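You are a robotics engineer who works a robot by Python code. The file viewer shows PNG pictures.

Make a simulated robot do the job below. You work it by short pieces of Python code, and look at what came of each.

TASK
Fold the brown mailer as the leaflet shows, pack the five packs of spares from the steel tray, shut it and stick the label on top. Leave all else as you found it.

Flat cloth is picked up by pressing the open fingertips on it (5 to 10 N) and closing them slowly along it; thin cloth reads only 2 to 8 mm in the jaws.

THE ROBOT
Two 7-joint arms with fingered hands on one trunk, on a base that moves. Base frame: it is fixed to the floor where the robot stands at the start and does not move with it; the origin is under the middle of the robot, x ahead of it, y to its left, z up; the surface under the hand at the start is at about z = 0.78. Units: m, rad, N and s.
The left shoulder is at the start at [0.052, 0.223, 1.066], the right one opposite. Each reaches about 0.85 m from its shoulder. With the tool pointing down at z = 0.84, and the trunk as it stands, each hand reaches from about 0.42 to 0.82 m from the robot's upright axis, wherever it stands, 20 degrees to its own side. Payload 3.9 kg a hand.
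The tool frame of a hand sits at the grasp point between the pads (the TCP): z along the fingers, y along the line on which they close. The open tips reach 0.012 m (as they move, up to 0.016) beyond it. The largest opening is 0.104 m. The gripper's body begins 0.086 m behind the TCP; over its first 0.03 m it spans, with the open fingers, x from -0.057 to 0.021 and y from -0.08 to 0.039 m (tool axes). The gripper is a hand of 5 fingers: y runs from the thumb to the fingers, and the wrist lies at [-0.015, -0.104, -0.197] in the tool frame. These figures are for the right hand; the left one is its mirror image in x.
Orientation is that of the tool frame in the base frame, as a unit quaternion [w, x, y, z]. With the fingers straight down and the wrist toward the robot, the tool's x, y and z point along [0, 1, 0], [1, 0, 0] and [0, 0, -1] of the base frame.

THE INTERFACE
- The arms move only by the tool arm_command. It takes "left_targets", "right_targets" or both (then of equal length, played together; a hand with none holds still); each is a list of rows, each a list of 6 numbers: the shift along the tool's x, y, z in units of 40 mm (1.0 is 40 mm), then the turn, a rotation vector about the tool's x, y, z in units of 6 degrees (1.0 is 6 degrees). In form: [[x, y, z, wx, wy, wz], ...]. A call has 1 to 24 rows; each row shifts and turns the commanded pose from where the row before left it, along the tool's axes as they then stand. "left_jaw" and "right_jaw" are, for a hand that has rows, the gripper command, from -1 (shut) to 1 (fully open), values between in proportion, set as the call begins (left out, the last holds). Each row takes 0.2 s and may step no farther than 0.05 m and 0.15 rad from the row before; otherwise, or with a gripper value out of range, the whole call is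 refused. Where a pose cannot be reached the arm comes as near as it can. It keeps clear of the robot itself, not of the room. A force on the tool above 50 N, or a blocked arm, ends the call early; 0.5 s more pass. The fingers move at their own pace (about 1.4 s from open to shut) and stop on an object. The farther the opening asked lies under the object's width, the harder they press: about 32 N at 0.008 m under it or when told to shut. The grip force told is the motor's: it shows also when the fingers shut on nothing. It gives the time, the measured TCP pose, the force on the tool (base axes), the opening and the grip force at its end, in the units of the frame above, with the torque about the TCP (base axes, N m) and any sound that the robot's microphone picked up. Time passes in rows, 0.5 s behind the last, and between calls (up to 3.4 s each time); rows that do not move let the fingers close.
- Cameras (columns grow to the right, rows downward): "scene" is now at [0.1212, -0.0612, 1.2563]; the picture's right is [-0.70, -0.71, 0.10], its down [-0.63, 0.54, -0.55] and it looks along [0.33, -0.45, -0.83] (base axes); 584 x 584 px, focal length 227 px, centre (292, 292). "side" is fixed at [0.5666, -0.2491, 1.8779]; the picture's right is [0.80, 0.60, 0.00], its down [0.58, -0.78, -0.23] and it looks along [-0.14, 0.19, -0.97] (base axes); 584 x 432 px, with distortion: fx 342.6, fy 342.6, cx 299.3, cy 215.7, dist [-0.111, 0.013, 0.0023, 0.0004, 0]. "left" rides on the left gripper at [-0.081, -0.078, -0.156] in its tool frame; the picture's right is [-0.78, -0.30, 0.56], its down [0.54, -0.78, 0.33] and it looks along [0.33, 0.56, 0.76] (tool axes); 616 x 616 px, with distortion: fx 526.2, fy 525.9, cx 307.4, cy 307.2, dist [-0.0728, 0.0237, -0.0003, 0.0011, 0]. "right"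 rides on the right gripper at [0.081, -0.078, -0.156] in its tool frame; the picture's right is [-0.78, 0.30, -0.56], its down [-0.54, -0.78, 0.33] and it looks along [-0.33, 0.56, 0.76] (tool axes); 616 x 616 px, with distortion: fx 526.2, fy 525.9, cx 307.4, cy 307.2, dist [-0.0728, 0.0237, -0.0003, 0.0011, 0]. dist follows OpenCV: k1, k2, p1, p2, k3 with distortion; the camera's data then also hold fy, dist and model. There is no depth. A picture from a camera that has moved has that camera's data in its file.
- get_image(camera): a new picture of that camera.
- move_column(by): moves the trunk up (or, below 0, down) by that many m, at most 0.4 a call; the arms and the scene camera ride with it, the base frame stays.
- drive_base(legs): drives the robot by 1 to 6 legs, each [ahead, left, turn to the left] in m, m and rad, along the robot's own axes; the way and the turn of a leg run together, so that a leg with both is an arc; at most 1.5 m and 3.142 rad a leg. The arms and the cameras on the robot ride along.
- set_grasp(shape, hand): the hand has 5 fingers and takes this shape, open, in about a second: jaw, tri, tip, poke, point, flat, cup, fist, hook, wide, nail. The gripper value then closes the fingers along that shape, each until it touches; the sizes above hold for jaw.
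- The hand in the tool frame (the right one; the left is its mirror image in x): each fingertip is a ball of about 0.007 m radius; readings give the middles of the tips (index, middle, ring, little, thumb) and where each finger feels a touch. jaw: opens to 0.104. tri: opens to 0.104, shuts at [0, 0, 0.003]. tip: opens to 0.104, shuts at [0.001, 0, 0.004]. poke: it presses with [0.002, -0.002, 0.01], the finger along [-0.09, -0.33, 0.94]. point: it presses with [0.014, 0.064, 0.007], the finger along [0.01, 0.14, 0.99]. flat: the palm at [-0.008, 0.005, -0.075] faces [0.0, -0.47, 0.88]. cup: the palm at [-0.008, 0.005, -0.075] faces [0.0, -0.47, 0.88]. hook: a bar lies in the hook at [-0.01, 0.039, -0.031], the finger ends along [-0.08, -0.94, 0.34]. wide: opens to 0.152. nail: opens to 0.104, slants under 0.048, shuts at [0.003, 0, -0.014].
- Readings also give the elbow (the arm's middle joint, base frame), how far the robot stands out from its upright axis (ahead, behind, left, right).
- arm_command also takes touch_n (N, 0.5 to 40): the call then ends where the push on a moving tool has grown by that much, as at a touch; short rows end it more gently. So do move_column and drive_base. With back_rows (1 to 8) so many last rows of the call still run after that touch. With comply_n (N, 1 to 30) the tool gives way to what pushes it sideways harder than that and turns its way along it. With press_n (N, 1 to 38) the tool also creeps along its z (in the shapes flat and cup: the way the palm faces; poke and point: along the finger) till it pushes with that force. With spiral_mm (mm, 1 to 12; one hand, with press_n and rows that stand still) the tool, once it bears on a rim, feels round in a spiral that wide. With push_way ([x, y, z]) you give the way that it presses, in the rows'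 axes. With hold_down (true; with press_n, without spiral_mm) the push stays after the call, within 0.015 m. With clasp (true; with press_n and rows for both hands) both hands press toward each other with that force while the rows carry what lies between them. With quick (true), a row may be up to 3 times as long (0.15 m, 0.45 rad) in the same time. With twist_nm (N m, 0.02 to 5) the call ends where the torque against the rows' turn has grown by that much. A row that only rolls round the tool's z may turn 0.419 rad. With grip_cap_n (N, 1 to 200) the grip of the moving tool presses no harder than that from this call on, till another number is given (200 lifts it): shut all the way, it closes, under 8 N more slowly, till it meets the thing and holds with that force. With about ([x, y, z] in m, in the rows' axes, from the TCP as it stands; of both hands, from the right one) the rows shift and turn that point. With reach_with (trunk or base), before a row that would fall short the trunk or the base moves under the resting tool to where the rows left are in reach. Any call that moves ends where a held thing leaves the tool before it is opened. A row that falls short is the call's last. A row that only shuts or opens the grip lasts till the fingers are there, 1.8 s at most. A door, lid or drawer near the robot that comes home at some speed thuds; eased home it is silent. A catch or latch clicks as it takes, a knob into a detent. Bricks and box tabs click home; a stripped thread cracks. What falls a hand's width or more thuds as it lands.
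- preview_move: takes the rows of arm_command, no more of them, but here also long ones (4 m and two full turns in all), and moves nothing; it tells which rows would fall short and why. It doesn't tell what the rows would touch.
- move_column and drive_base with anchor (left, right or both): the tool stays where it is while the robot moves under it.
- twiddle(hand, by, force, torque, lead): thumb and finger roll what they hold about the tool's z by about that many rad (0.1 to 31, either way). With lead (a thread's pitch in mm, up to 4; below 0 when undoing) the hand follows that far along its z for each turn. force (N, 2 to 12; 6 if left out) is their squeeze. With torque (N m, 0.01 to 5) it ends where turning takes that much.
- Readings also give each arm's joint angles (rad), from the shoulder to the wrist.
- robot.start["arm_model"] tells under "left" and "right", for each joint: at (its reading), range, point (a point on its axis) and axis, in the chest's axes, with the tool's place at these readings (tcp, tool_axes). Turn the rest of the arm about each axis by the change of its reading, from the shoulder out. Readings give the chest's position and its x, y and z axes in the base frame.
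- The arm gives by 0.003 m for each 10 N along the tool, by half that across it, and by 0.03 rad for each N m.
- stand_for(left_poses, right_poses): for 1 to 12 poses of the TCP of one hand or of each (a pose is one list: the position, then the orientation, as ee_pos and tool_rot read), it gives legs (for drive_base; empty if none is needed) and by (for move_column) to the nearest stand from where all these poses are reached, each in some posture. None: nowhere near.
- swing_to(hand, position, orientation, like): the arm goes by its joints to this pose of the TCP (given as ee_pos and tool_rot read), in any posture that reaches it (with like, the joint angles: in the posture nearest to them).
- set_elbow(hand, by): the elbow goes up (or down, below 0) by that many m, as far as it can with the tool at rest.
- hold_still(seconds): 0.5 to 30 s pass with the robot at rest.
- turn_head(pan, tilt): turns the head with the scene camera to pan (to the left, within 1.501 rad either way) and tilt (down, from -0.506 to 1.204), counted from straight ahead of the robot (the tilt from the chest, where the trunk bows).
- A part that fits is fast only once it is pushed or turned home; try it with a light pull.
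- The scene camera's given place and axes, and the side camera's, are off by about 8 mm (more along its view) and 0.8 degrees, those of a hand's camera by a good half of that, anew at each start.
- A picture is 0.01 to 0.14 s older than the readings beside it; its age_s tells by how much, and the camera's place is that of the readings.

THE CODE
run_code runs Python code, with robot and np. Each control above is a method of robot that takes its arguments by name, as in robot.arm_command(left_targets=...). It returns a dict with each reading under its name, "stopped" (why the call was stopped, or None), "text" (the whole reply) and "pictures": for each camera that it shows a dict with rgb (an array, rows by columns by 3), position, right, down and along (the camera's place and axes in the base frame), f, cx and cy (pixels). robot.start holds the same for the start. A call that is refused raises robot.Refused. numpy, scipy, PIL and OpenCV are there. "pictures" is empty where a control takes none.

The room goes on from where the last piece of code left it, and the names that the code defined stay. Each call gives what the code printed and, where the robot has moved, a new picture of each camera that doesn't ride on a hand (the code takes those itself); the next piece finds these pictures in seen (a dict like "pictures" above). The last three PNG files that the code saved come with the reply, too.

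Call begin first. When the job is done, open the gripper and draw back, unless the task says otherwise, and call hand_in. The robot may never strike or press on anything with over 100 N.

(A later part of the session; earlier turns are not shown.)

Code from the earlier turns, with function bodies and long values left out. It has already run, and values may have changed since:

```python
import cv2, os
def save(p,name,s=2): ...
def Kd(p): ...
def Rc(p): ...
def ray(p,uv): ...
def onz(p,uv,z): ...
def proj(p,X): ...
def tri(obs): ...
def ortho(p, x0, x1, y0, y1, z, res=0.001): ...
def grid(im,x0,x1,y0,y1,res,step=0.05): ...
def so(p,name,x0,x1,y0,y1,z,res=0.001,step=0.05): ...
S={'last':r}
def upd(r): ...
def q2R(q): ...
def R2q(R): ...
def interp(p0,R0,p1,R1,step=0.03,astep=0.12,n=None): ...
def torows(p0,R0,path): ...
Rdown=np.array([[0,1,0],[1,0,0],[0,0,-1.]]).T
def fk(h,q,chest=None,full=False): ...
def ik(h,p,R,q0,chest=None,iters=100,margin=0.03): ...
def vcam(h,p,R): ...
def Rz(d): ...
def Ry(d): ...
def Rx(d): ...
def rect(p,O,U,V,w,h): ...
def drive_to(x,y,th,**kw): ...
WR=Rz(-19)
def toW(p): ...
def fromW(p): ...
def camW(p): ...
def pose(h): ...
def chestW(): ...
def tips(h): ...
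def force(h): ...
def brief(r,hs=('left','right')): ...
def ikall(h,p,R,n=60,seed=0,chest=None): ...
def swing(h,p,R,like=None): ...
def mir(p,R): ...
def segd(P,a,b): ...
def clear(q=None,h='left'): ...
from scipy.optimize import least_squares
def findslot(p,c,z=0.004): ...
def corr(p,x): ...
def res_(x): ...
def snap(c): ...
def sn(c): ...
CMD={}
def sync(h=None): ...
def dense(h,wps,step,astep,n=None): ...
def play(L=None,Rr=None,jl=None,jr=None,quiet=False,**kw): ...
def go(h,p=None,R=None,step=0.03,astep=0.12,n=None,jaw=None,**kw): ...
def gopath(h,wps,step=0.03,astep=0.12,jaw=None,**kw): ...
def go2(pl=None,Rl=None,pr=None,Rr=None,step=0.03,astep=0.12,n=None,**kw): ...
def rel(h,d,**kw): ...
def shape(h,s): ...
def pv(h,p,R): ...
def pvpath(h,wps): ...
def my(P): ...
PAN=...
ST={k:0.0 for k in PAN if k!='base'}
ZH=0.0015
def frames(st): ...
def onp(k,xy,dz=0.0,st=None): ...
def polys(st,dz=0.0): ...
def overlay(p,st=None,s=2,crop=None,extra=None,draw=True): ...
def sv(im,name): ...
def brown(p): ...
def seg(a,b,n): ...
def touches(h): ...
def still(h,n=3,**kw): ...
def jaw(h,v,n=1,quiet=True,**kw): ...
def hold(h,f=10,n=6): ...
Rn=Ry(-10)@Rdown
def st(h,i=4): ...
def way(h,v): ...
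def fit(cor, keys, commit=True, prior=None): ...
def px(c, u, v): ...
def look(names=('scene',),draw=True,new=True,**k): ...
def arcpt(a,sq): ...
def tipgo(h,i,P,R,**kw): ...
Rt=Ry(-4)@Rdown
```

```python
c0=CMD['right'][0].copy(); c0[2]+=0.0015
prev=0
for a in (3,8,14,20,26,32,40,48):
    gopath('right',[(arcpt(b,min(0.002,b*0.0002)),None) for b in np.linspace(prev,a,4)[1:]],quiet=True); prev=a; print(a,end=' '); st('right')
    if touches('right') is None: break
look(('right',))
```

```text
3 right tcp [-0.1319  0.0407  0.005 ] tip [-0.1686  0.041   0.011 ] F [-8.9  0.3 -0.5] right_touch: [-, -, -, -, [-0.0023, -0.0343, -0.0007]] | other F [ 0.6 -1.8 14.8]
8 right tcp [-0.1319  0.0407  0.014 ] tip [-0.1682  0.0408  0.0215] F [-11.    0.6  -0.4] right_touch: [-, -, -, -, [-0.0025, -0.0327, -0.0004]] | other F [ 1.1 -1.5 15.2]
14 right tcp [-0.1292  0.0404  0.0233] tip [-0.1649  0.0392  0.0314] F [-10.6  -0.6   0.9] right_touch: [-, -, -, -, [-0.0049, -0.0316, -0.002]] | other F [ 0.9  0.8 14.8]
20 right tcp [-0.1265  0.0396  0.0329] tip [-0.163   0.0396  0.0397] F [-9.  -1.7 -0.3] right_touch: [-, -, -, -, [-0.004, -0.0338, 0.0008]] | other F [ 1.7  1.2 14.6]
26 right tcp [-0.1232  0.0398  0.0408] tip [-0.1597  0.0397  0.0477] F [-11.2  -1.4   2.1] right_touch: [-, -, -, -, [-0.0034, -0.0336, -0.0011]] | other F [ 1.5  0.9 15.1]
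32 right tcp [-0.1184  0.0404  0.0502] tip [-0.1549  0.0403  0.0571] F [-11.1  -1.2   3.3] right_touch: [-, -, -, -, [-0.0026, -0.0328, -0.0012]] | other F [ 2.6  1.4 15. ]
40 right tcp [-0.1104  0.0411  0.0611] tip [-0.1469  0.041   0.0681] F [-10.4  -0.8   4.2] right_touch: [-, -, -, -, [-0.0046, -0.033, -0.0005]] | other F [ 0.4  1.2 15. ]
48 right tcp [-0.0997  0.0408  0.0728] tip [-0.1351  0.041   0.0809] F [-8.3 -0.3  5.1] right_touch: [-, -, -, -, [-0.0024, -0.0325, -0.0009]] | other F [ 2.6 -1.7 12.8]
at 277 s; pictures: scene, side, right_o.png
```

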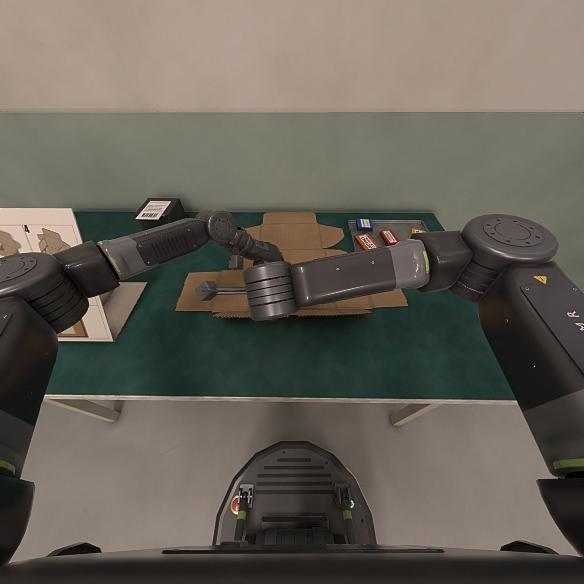

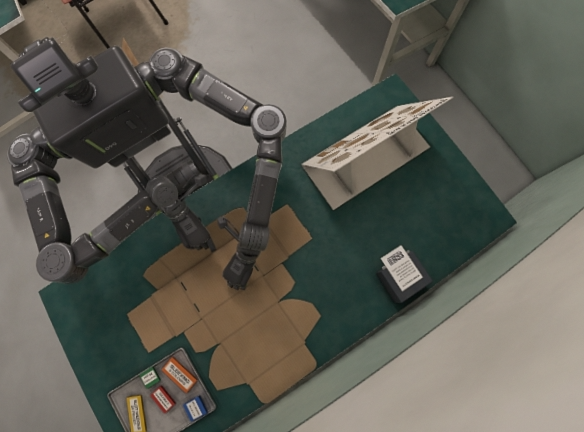

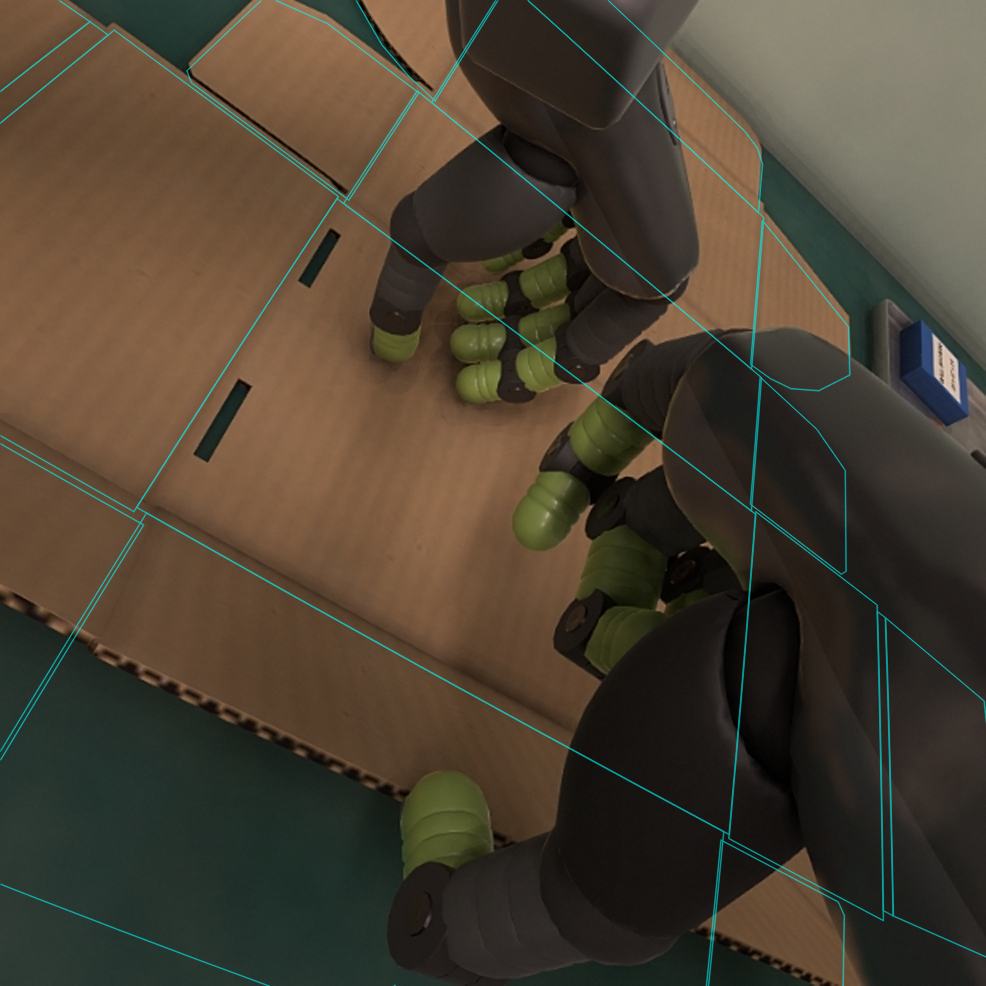

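```python
gopath('right',[(arcpt(b,0.001),None) for b in (52,56,60)],quiet=True); st('right')
gopath('right',[(arcpt(b,sq),None) for b,sq in ((56,-0.001),(50,-0.002),(44,-0.003),(38,-0.005),(34,-0.012))],quiet=True); st('right')
go('right',(-0.19,-0.08,0.09))
look(('right','scene','side'))
```

```text
right tcp [-0.0836  0.0384  0.0855] tip [-0.1179  0.0394  0.0936] F [-6.1  0.2  7.2] right_touch: [-, -, -, -, [-0.0026, -0.0301, -0.0009]] | other F [ 1.3  0.6 14.5]
right tcp [-0.1221  0.0401  0.0607] tip [-0.1555  0.0405  0.0675] F [-0.2 -0.2  0.8] None | other F [-0.8  1.7 16.3]
t=281.6 stop=None
  right p=[-0.1895 -0.0811  0.0884] F=[0.  0.9 0.6] open=0.0547 grip=0.2 elbow=[-0.21 -0.38  0.3 ]
  >> left_touch: [[-0.0101, 0.0158, 0.0128], -, -, -, [-0.0036, -0.0195, 0.0122]]
at 282 s; pictures: scene, side, right_o.png, scene_o.png, side_o.png
```

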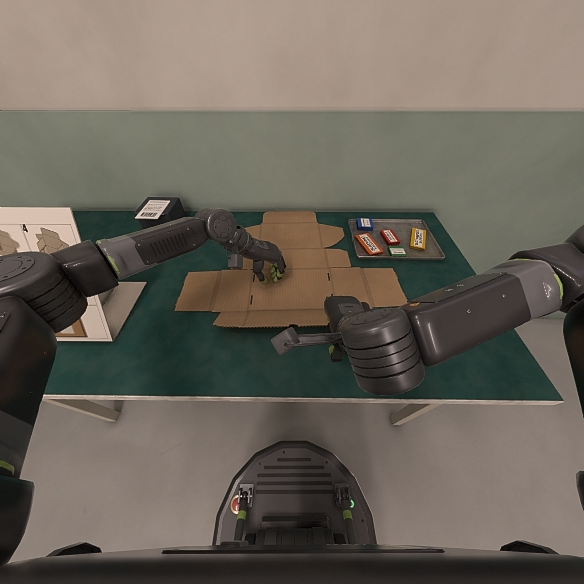

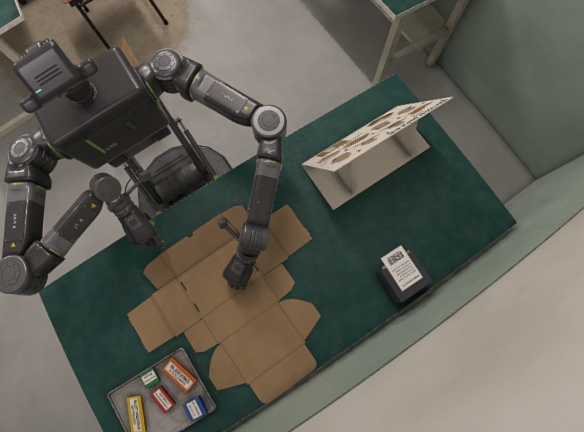

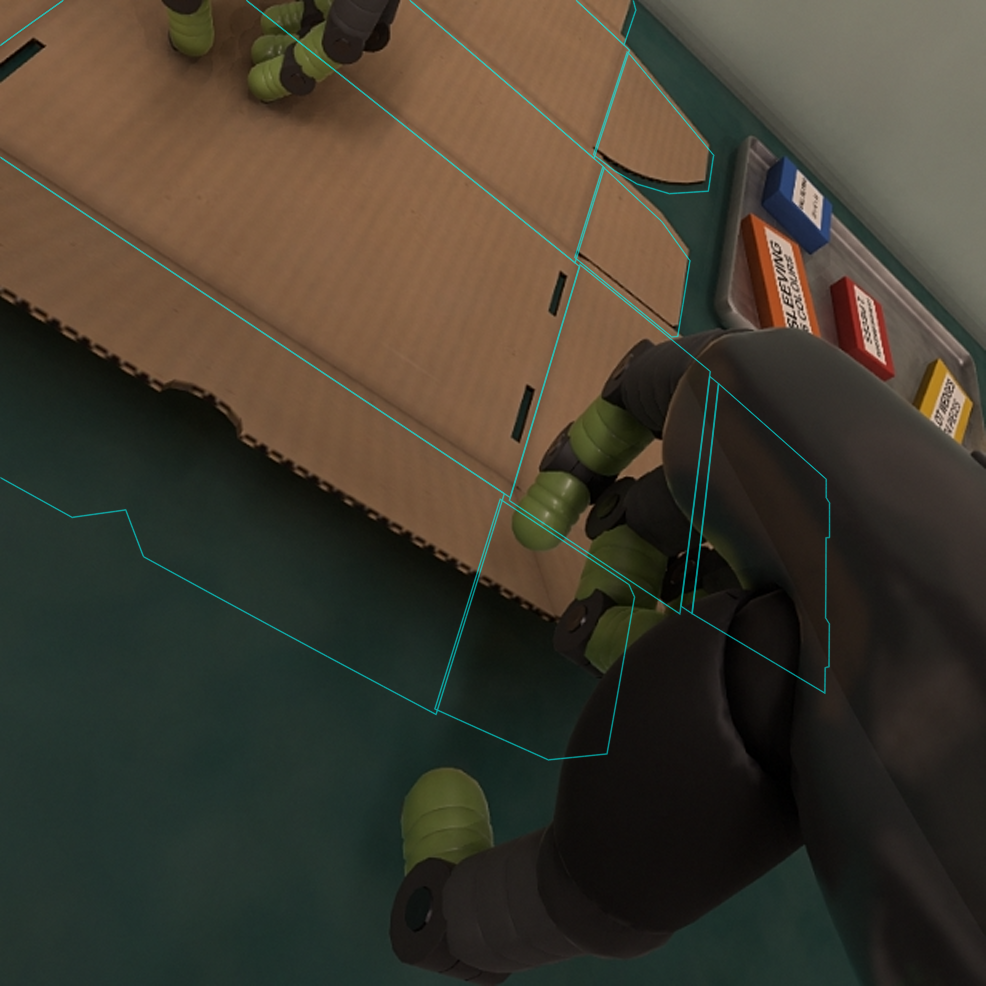

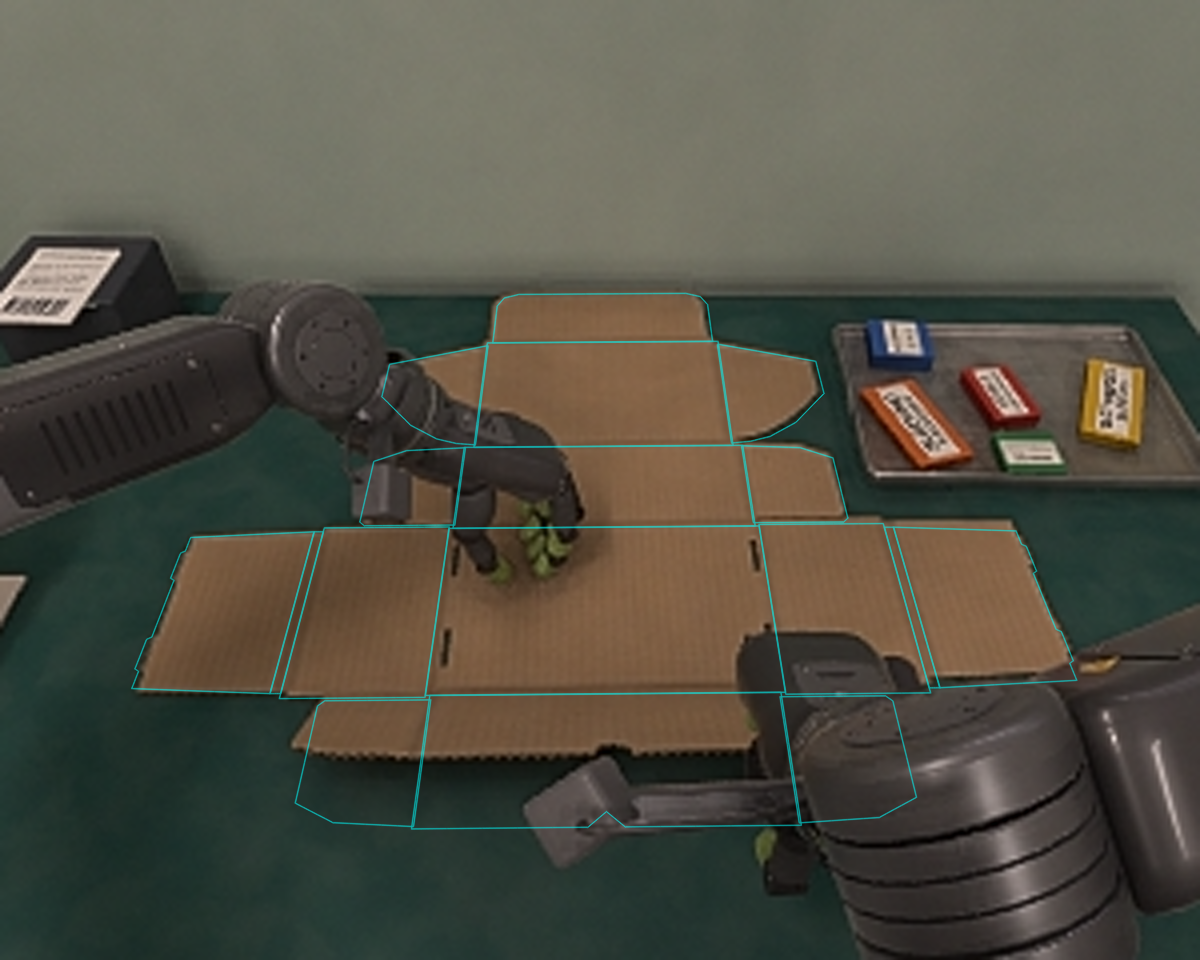

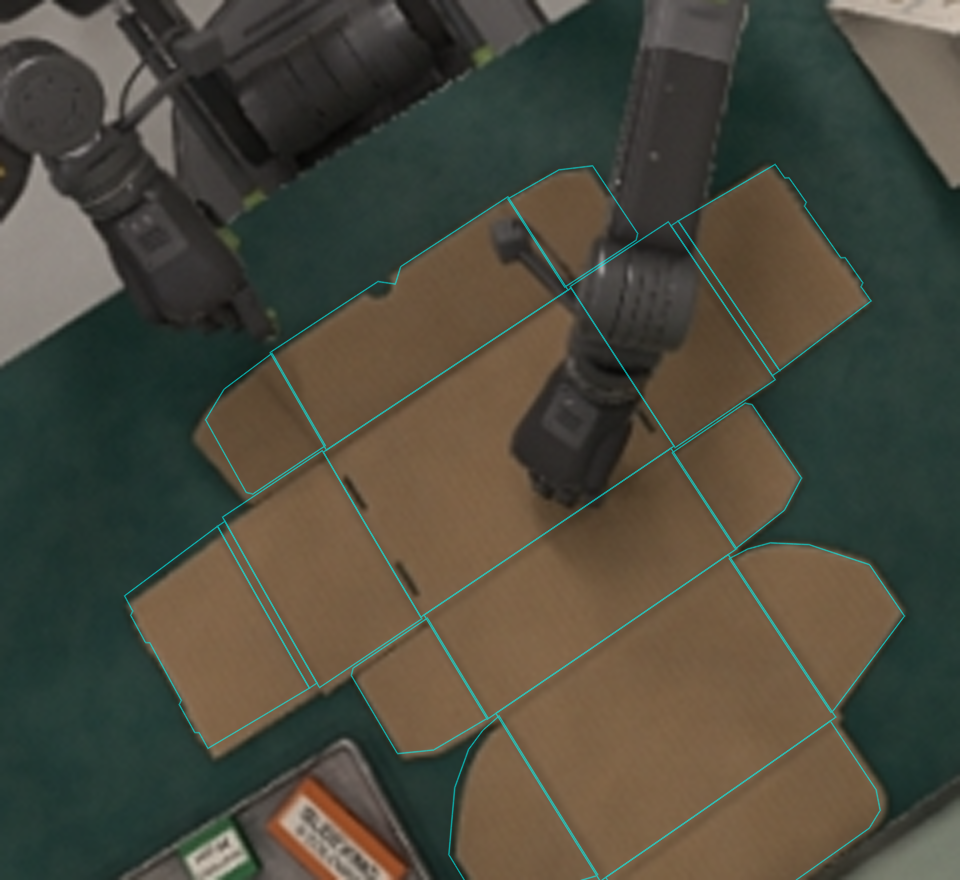

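```python
from matplotlib.path import Path as MPath
```

```text
Traceback (most recent call last):
  File "code40", line 2, in <module>
    from matplotlib.path import Path as MPath
ModuleNotFoundError: No module named 'matplotlib'
at 282 s; pictures: none, as the robot has not moved
```

```python
def inpoly(pts,poly):
    x,y=pts[:,0],pts[:,1]; ins=np.zeros(len(pts),bool); n=len(poly)
    for i in range(n):
        x1,y1=poly[i];x2,y2=poly[(i+1)%n]
        if y1!=y2: ins^=((y1>y)!=(y2>y))&(x<(x2-x1)*(y-y1)/(y2-y1)+x1)
    return ins
ES=[]
for k,(par,pt,ax,P) in PAN.items():
    P=np.array(P,float)
    for i in range(len(P)):
        a,b=P[i],P[(i+1)%len(P)]; L=np.linalg.norm(b-a)
        if L<0.012: continue
        for t in (np.arange(max(1,int(L/0.01)))+.5)/max(1,int(L/0.01)): ES.append((k,a+(b-a)*t,(b-a)/L))
ESk=np.array([e[0] for e in ES]); ESp=np.array([np.r_[e[1],ZH] for e in ES]); ESd=np.array([np.r_[e[2],0] for e in ES])
def espts(s):
    T=frames(s); P=np.zeros_like(ESp); D=np.zeros_like(ESp)
    for k in PAN:
        m=ESk==k; P[m]=ESp[m]@T[k][0].T+T[k][1]; D[m]=ESd[m]@T[k][0].T
    return P,D
def visible(P,cam,s):
    T=frames(s); vis=np.ones(len(P),bool)
    for k in PAN:
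        R,t=T[k]; c=R.T@(cam-t); Q=(P-t)@R
        den=Q[:,2]-c[2]; den[np.abs(den)<1e-9]=1e-9; u=(ZH-c[2])/den
        X=c+u[:,None]*(Q-c); dist=(1-u)*np.linalg.norm(Q-c,axis=1)
        vis&=~((u>0)&(dist>0.008)&inpoly(X[:,:2],PAN[k][3]))
    return vis
def autofit(pics,keys,wins=(0.012,0.006,0.004),commit=True):
    s=dict(ST)
    for wm in wins:
        P,D=espts(s); data=[]
        for p in pics:
            im=cv2.GaussianBlur(np.asarray(p['rgb']).astype(np.float32),(0,0),0.7)
            Xc=(P-p['position'])@Rc(p); ok=visible(P,np.array(p['position']),s)&(Xc[:,2]>0.03)&(np.hypot(Xc[:,0],Xc[:,1])<1.5*Xc[:,2])
            uv=proj(p,P); d=proj(p,P+D*0.001)-uv; d/=np.linalg.norm(d,axis=1,keepdims=True)+1e-9; nn=np.c_[-d[:,1],d[:,0]]
            idx=[];tg=[]
            for i in np.where(ok)[0]:
                sc_=p['f']/Xc[i,2]; W=max(2.0,wm*sc_); ts=np.arange(-W-2,W+2.01,0.5); q=uv[i]+ts[:,None]*nn[i]
                if q.min()<0 or q[:,0].max()>im.shape[1]-1 or q[:,1].max()>im.shape[0]-1: continue
                c=cv2.remap(im,q[:,0].astype(np.float32)[None],q[:,1].astype(np.float32)[None],cv2.INTER_LINEAR)[0]
                g=np.abs(c[4:,0]-c[:-4,0])*np.exp(-0.5*(ts[2:-2]/W)**2); j=int(np.argmax(g))
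                if g[j]<10 or j<2 or j>len(g)-3: continue
                a,b=c[j-2],c[j+6]
                def cls(v):
                    m=v.max()+1e-6
                    if (v[0]-v[2])/m>0.28 and v[0]>v[1]*1.12: return 'b'
                    if v[1]>v[0]*1.25 and v[2]>v[0]*1.1: return 'g'
                    return 'x'
                cl=cls(a)+cls(b)
                if cl not in('bg','gb','bb'): continue
                idx.append(i); tg.append(q[j+2])
            if idx: idx=np.array(idx); data.append((p,idx,np.array(tg),nn[idx],np.maximum(0.5,0.0008*p['f']/Xc[idx,2])))
        def f(x):
            s2=dict(s); s2.update(zip(keys,x)); P,_=espts(s2)
            return np.concatenate([((proj(p,P[idx])-tg)*nn).sum(1)/w for p,idx,tg,nn,w in data]+[[(x[i]-ST[k])/(0.03 if k in 'xyz' else 15) for i,k in enumerate(keys)]])
        so_=least_squares(f,[s[k] for k in keys],x_scale=[0.001 if k in 'xyz' else 1 for k in keys],loss='cauchy')
        s.update(zip(keys,[float(v) for v in so_.x]))
    cnt={k:int(sum((ESk[d[1]]==k).sum() for d in data)) for k in keys if k in PAN}
    print({k:round(s[k],4 if k in 'xyz' else 1) for k in keys},cnt)
    if commit: ST.update(s)
ST['F']=30
autofit([S['right'],S['scene'],S['side']],['x','y','yaw','F','eFL','eFR'])
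look(('right','scene'),new=False)
```

```text
{'x': 0.0091, 'y': -0.0012, 'yaw': 1.7, 'F': 32.0, 'eFL': 0.1, 'eFR': -0.4} {'F': 91, 'eFL': 15, 'eFR': 22}
at 282 s; pictures: right_o.png, scene_o.png
```

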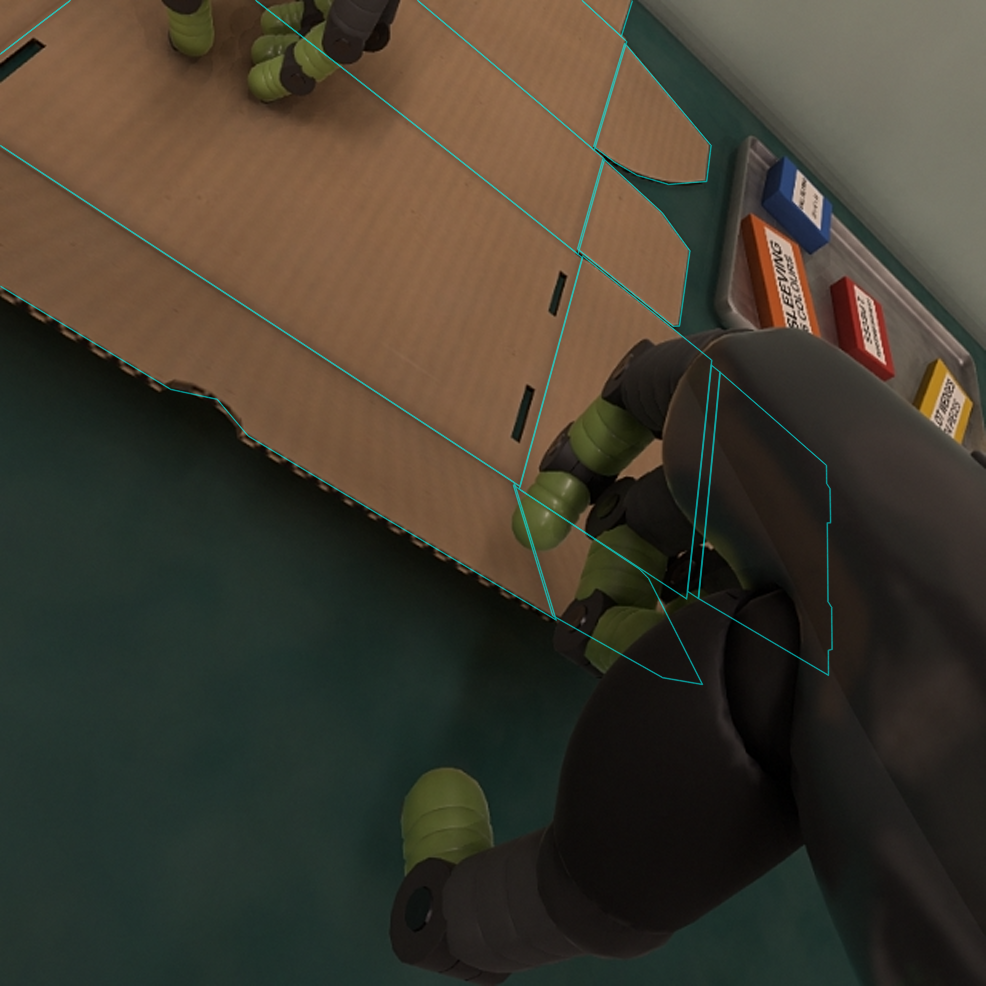

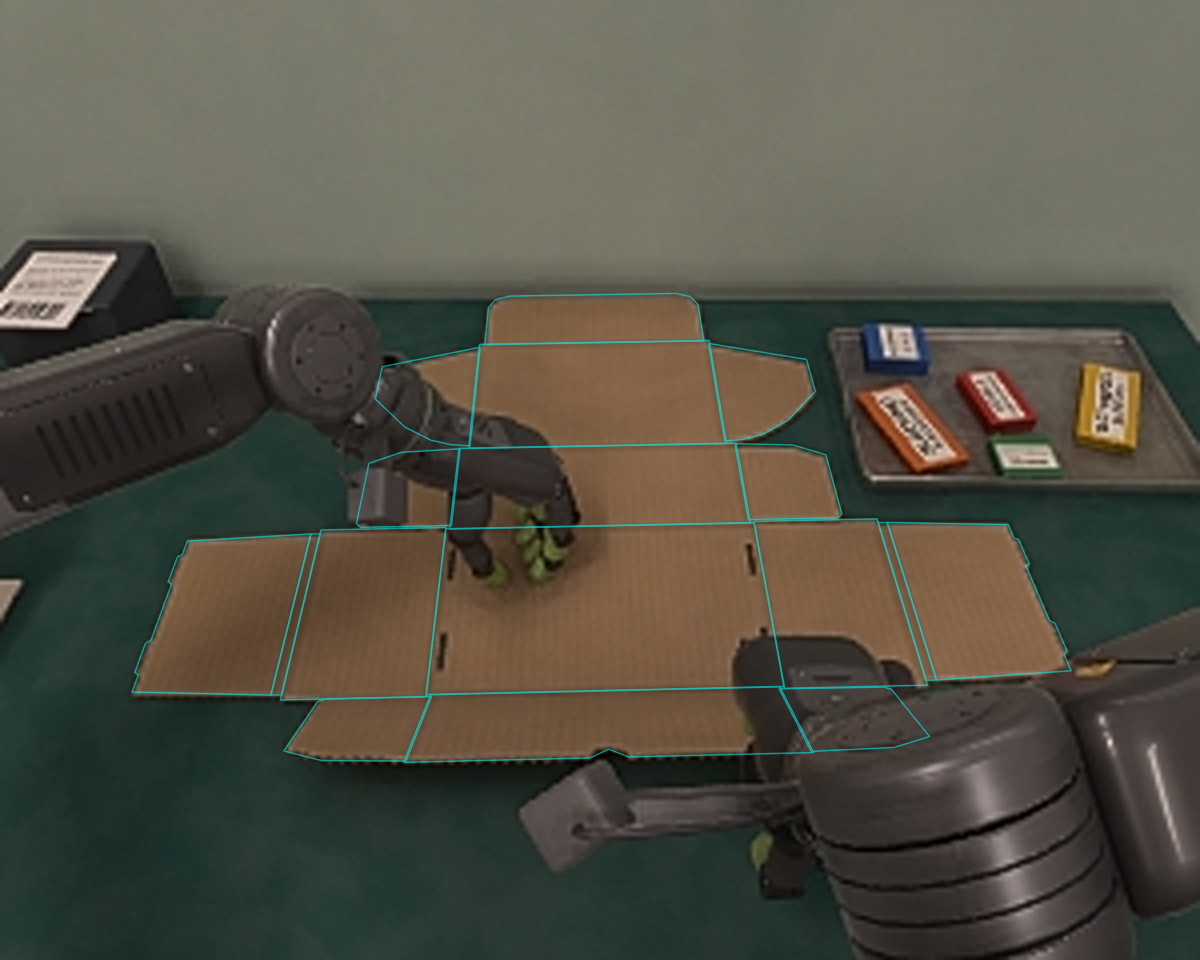

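```python
def off(h,i): return np.array(S['last'][h+'_fingertips'][i])
def Bm(v): 
    R,t=frames(ST)['base']; return R@np.array(v,float)+t
def RB(): return Rz(ST['yaw'])
def onk(k,xy,dz,**a):
    s=dict(ST); s.update(a); return onp(k,xy,dz,s)
def sethold(h,xy,R,f=15,z0=0.035):
    P=Bm((*xy,0))
    go(h,(P[0],P[1],z0),R,quiet=True)
    go(h,(P[0],P[1],0.005),step=0.003,touch_n=4,quiet=True)
    hold(h,f,5)
_brief=brief
def brief(r,hs=('left','right')):
    s='t=%.1f'%r['time']
    if r['stopped']: s+=' STOP:'+r['stopped'][:90]
    for h in hs:
        s+=' | %s p=%s F=%s op=%.4f g=%.1f el=%s'%(h,toW(r[h+'_ee_pos']),(np.array(r[h+'_contact_force'])@WR).round(1),r[h+'_opening'],r[h+'_finger_force'],toW(r[h+'_elbow']).round(2))
    known=('time','left_','right_','trunk','robot x','stands out','chest','head pan','left joints allow','right joints allow','stopped in')
    for l in r['text'].split('\n'):
        if not l.startswith(known): s+='\n  >> '+l
    print(s)
rel('left',(0,0,0.025),quiet=True)
sethold('left',(0.055,0.05),Rz(-88)@Rdown); print(clear())
o=off('right',4); print(o)
def Fpose(a,r=0.08,y=-0.04,n=0.0095):
    R=RB()@Ry(np.interp(a,[30,90,130],[-25,-5,10]))@Rdown
    return onk('F',(-0.0765-r,y),-n,F=a)-R@o,R
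pre=[(Fpose(32,0.11,n=-0.03)),(Fpose(32,0.11,n=0.012)),Fpose(32,0.082,n=0.012)]
pvpath('right',pre+[Fpose(a) for a in range(40,130,10)])
gopath('right',pre); st('right')
look(('right','scene'))
```

```text
t=285.0 STOP:stopped in row 6 (left hand): the force on the tool changed by as much as was asked; the c | left p=[0.0625 0.0489 0.015 ] F=[-0.8 -0.2 -0.3] op=0.0156 g=0.0 el=[-0.19  0.3   0.24]
t=286.4 | left p=[0.0615 0.0504 0.0156] F=[ 0.2  1.1 14.3] op=0.0165 g=0.1 el=[-0.19  0.29  0.24]
0.136
[ 0.0002 -0.0344 -0.0078]
every row is in reach
t=288.9 | right p=[-0.1068 -0.0443  0.0408] F=[-0.1  0.1  0.5] op=0.0547 g=0.0 el=[-0.2  -0.35  0.26]
right tcp [-0.1068 -0.0443  0.0408] tip [-0.1413 -0.0451  0.0337] F [-0.1  0.1  0.5] None | other F [-0.8 -0.5 14.6]
at 289 s; pictures: scene, side, right_o.png, scene_o.png
```

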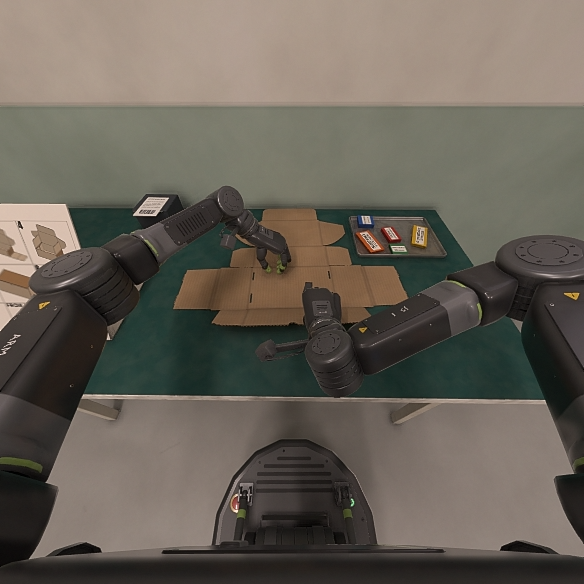

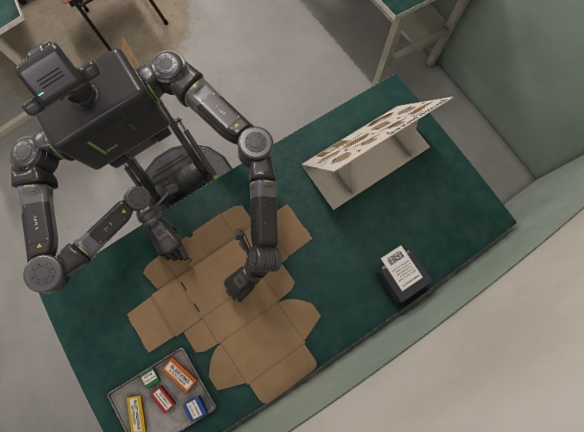

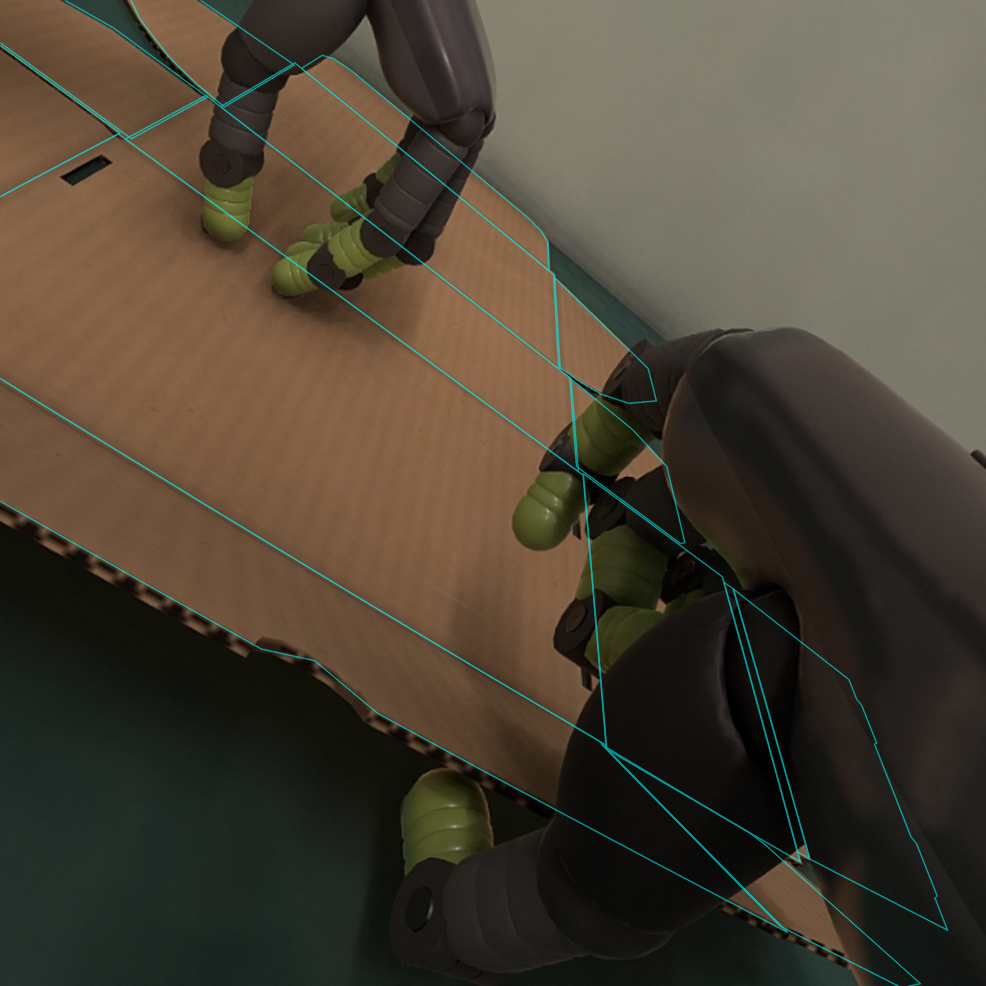

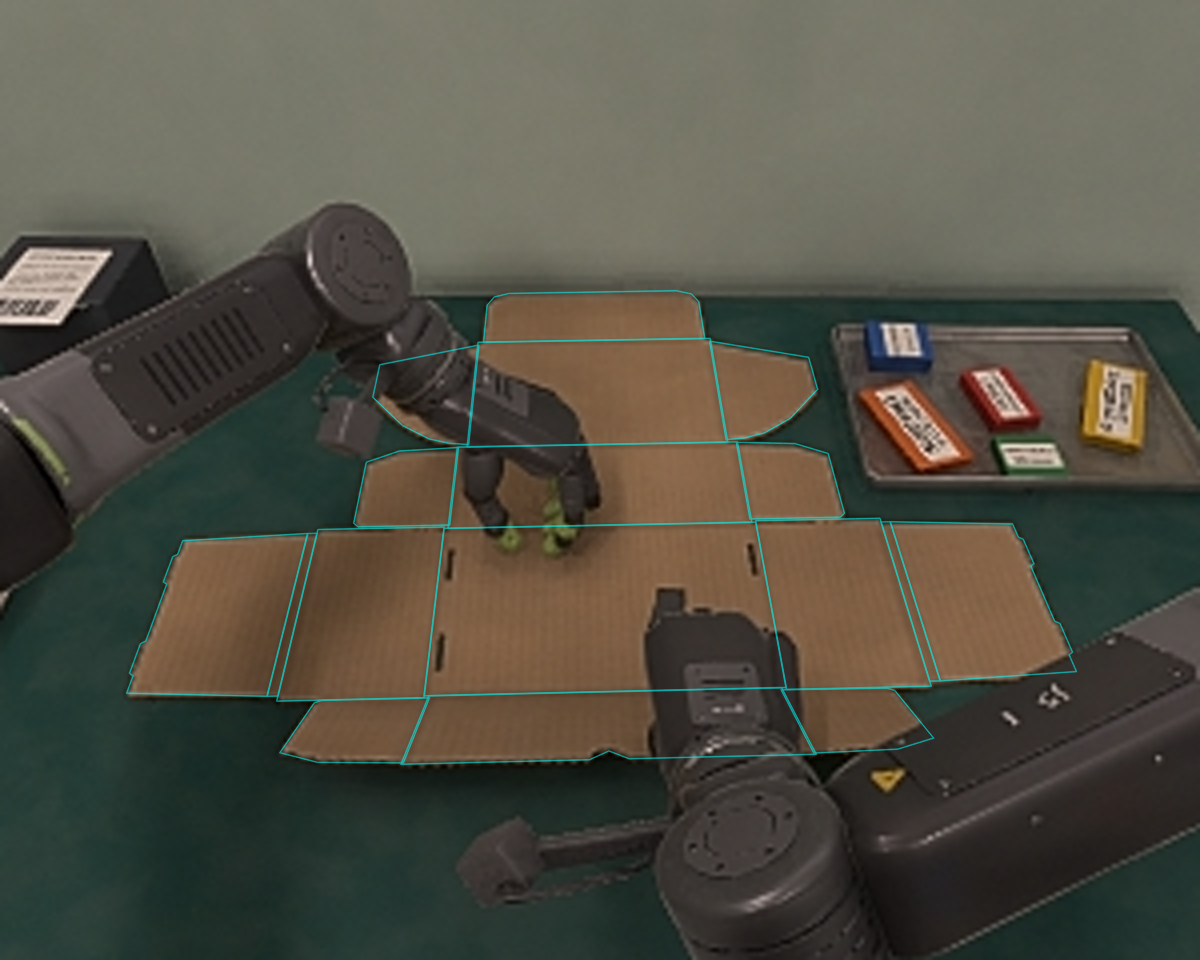

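```python
def mf(h,n=4):
    r=upd(robot.hold_still(seconds=0.6)); return force(h)
prev=32
for a in (50,70,90,110):
    gopath('right',[Fpose(b,r=0.078) for b in np.linspace(prev,a,6)[1:]],quiet=True); prev=a
    F=mf('right'); print(a,F.round(2),'M',round(-(F[0]*np.sin(np.radians(a))+F[2]*np.cos(np.radians(a)))*0.078,3),touches('right'))
ST['F']=110; autofit([snap('right'),snap('scene'),snap('side')],['x','y','yaw','F'])
gopath('right',[Fpose(b,r=0.078) for b in np.linspace(110,68,10)[1:]],quiet=True); st('right')
ST['F']=80; look(('right','scene','side')); autofit([S['right'],S['scene'],S['side']],['x','y','yaw','F','eFL','eFR'],wins=(0.02,0.01,0.005));look(('right','scene','side'),new=False)
```

```text
50 [-1.08  0.37 -2.  ] M 0.165 right_touch: [-, -, -, -, [0.0002, -0.0287, -0.0131]]
70 [-2.02 -0.27 -1.2 ] M 0.18 right_touch: [-, -, -, -, [-0.0003, -0.03, -0.0102]]
90 [-2.88 -0.25 -0.8 ] M 0.224 right_touch: [-, -, -, -, [0.0003, -0.0286, -0.0097]]
110 [-1.73 -1.12  0.7 ] M 0.145 right_touch: [-, -, -, -, [0.0006, -0.0286, -0.0086]]
{'x': 0.0068, 'y': -0.0016, 'yaw': 1.7, 'F': 108.4} {'F': 72}
right tcp [-0.0724 -0.0455  0.0714] tip [-0.1086 -0.0466  0.073 ] F [0.5 0.5 0. ] None | other F [ 1.9 -1.3 15.5]
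{'x': 0.0079, 'y': -0.0009, 'yaw': 1.6, 'F': 70.9, 'eFL': 0.5, 'eFR': 3.1} {'F': 55, 'eFL': 18, 'eFR': 20}
at 300 s; pictures: scene, side, right_o.png, scene_o.png, side_o.png
```

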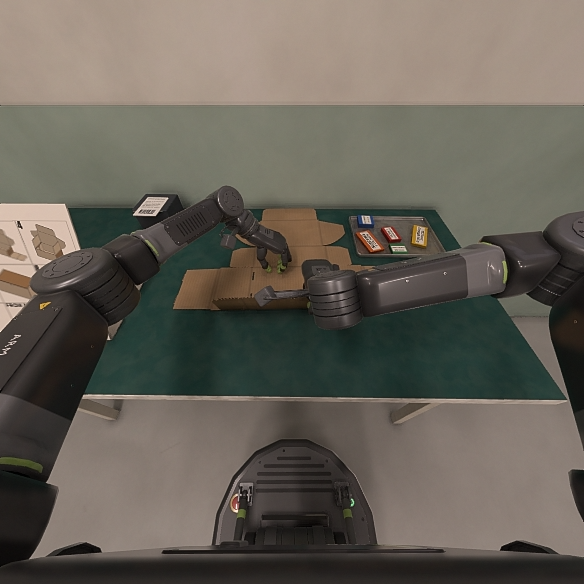

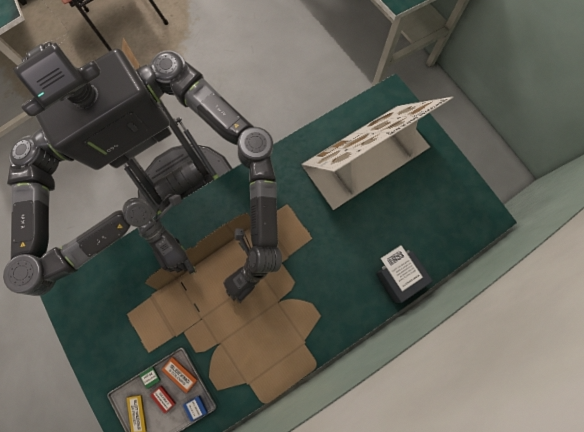

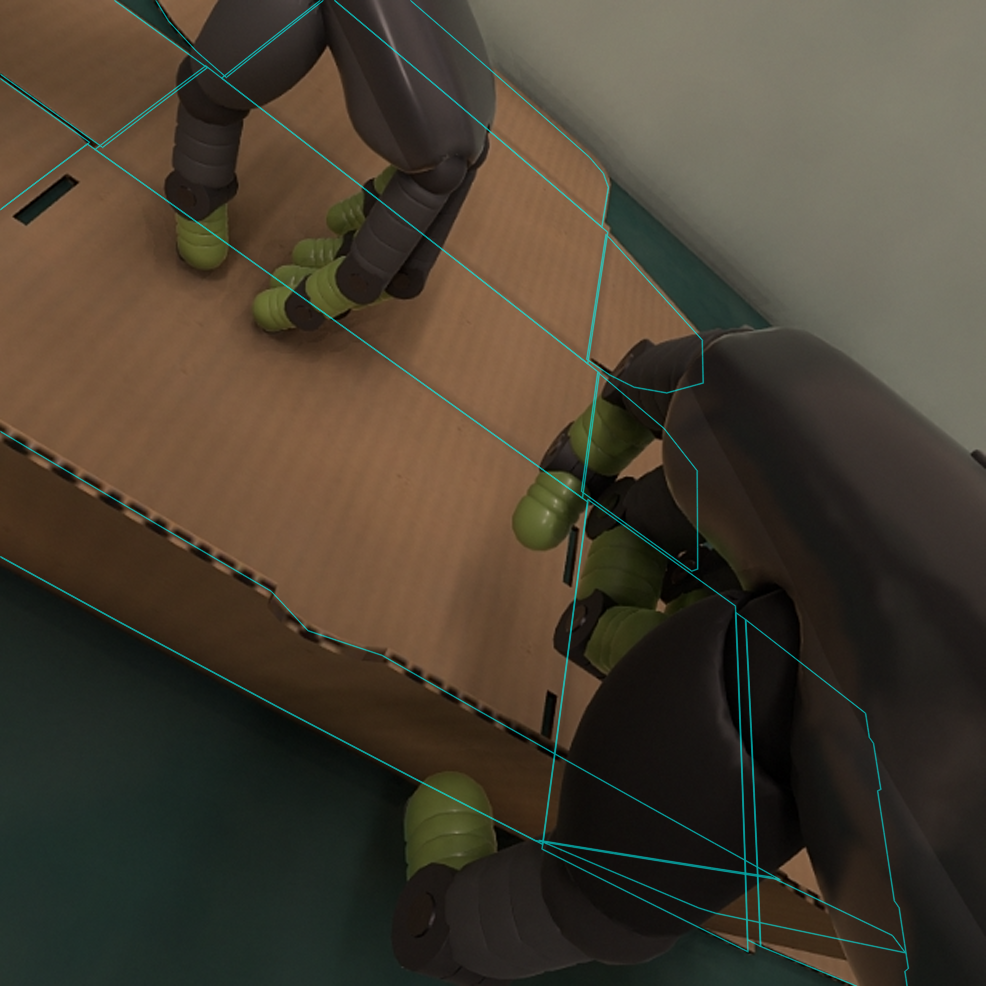

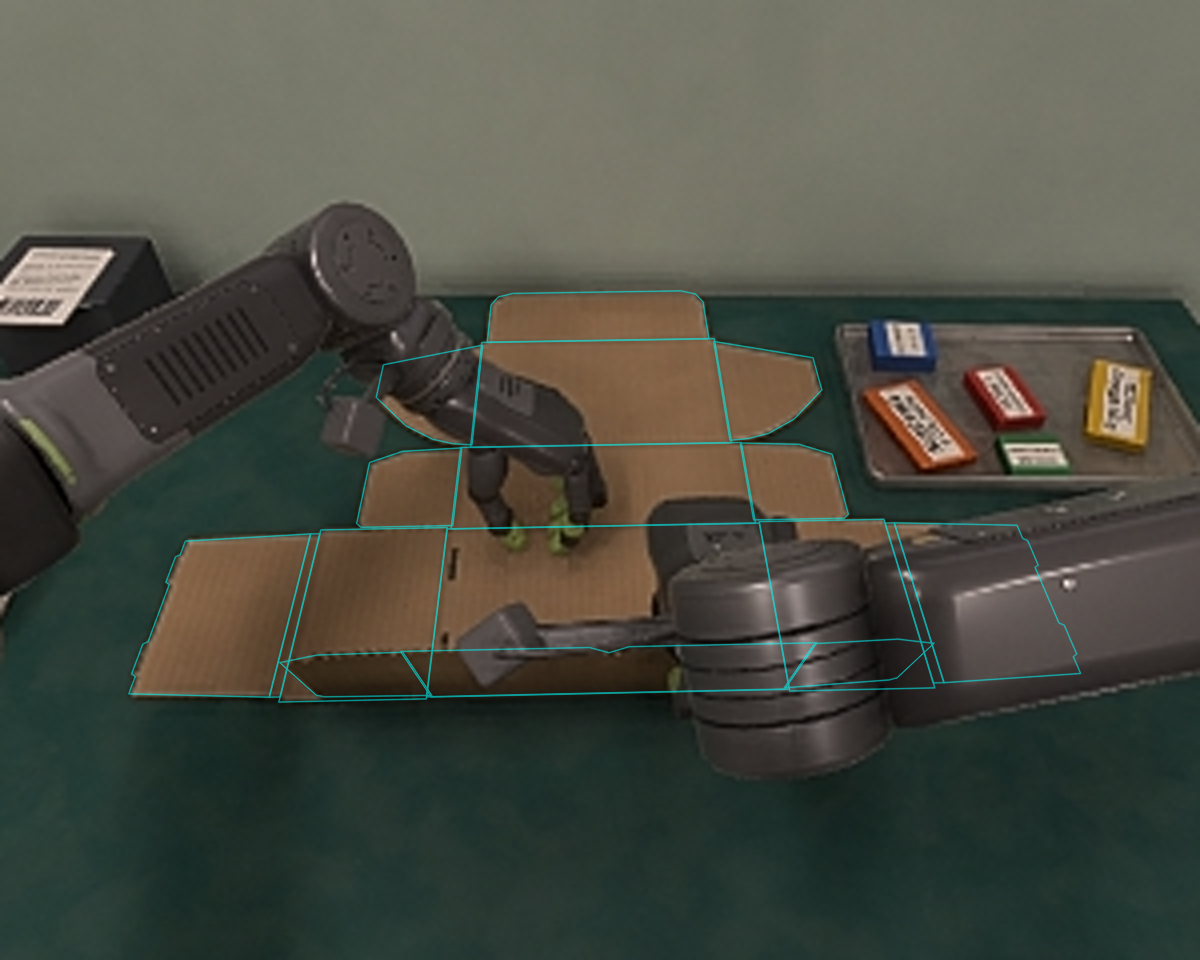

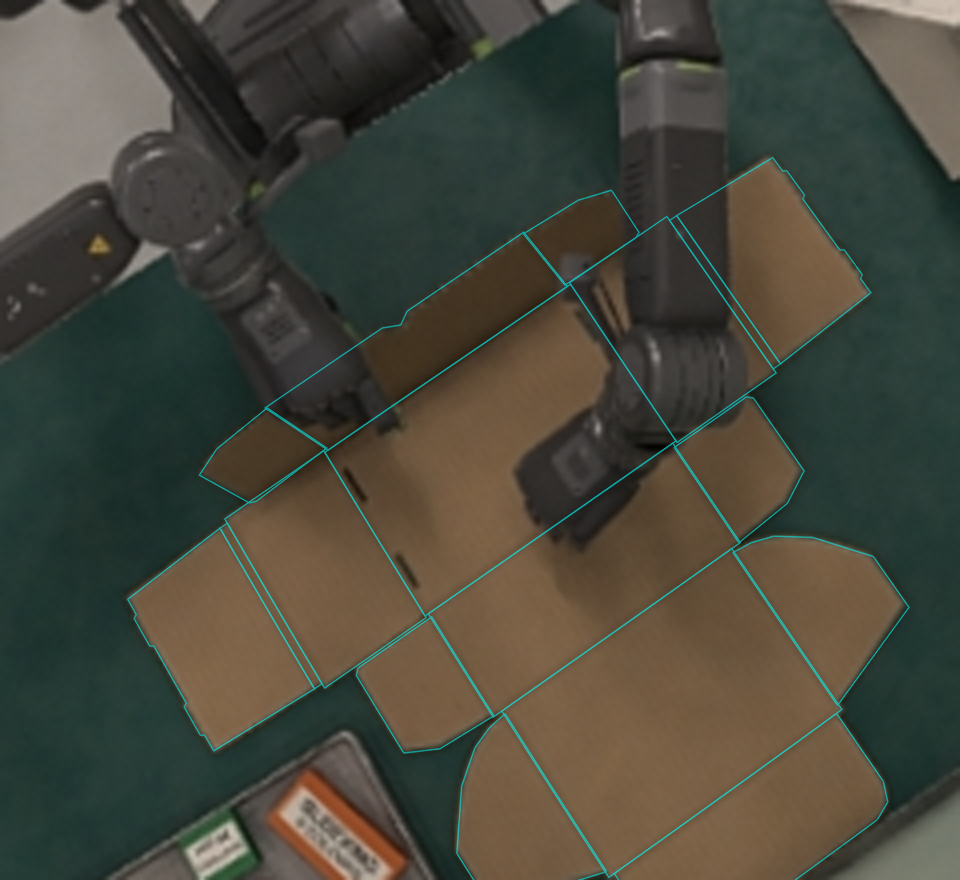

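```python
gopath('right',[Fpose(b,r=0.078) for b in np.linspace(70,133,14)[1:]],quiet=True); st('right')
ST['F']=131; autofit([snap('right'),snap('scene'),snap('side')],['x','y','yaw','F'])
gopath('right',[Fpose(b,r=0.078) for b in np.linspace(133,78,12)[1:]],quiet=True); st('right')
ST['F']=88; look(('right','scene','side')); autofit([S['right'],S['scene'],S['side']],['x','y','yaw','F','eFL','eFR'],wins=(0.012,0.008,0.005));look(('right','side'),new=False)
```

```text
right tcp [ 0.0089 -0.0413  0.0525] tip [-0.0248 -0.0405  0.0687] F [-2.8 -0.1  1.1] right_touch: [-, -, -, -, [-0.0019, -0.0325, -0.0027]] | other F [ 1.8 -3.3 13.7]
{'x': 0.0072, 'y': -0.0016, 'yaw': 1.7, 'F': 128.3} {'F': 74}
right tcp [-0.0596 -0.043   0.0734] tip [-0.0962 -0.0438  0.0779] F [ 0.6  0.2 -0.3] None | other F [-3.6  0.2 14.3]
{'x': 0.0069, 'y': -0.001, 'yaw': 1.6, 'F': 85.7, 'eFL': -1.8, 'eFR': -0.7} {'F': 62, 'eFL': 12, 'eFR': 24}
at 306 s; pictures: scene, side, scene_o.png, right_o.png, side_o.png
```

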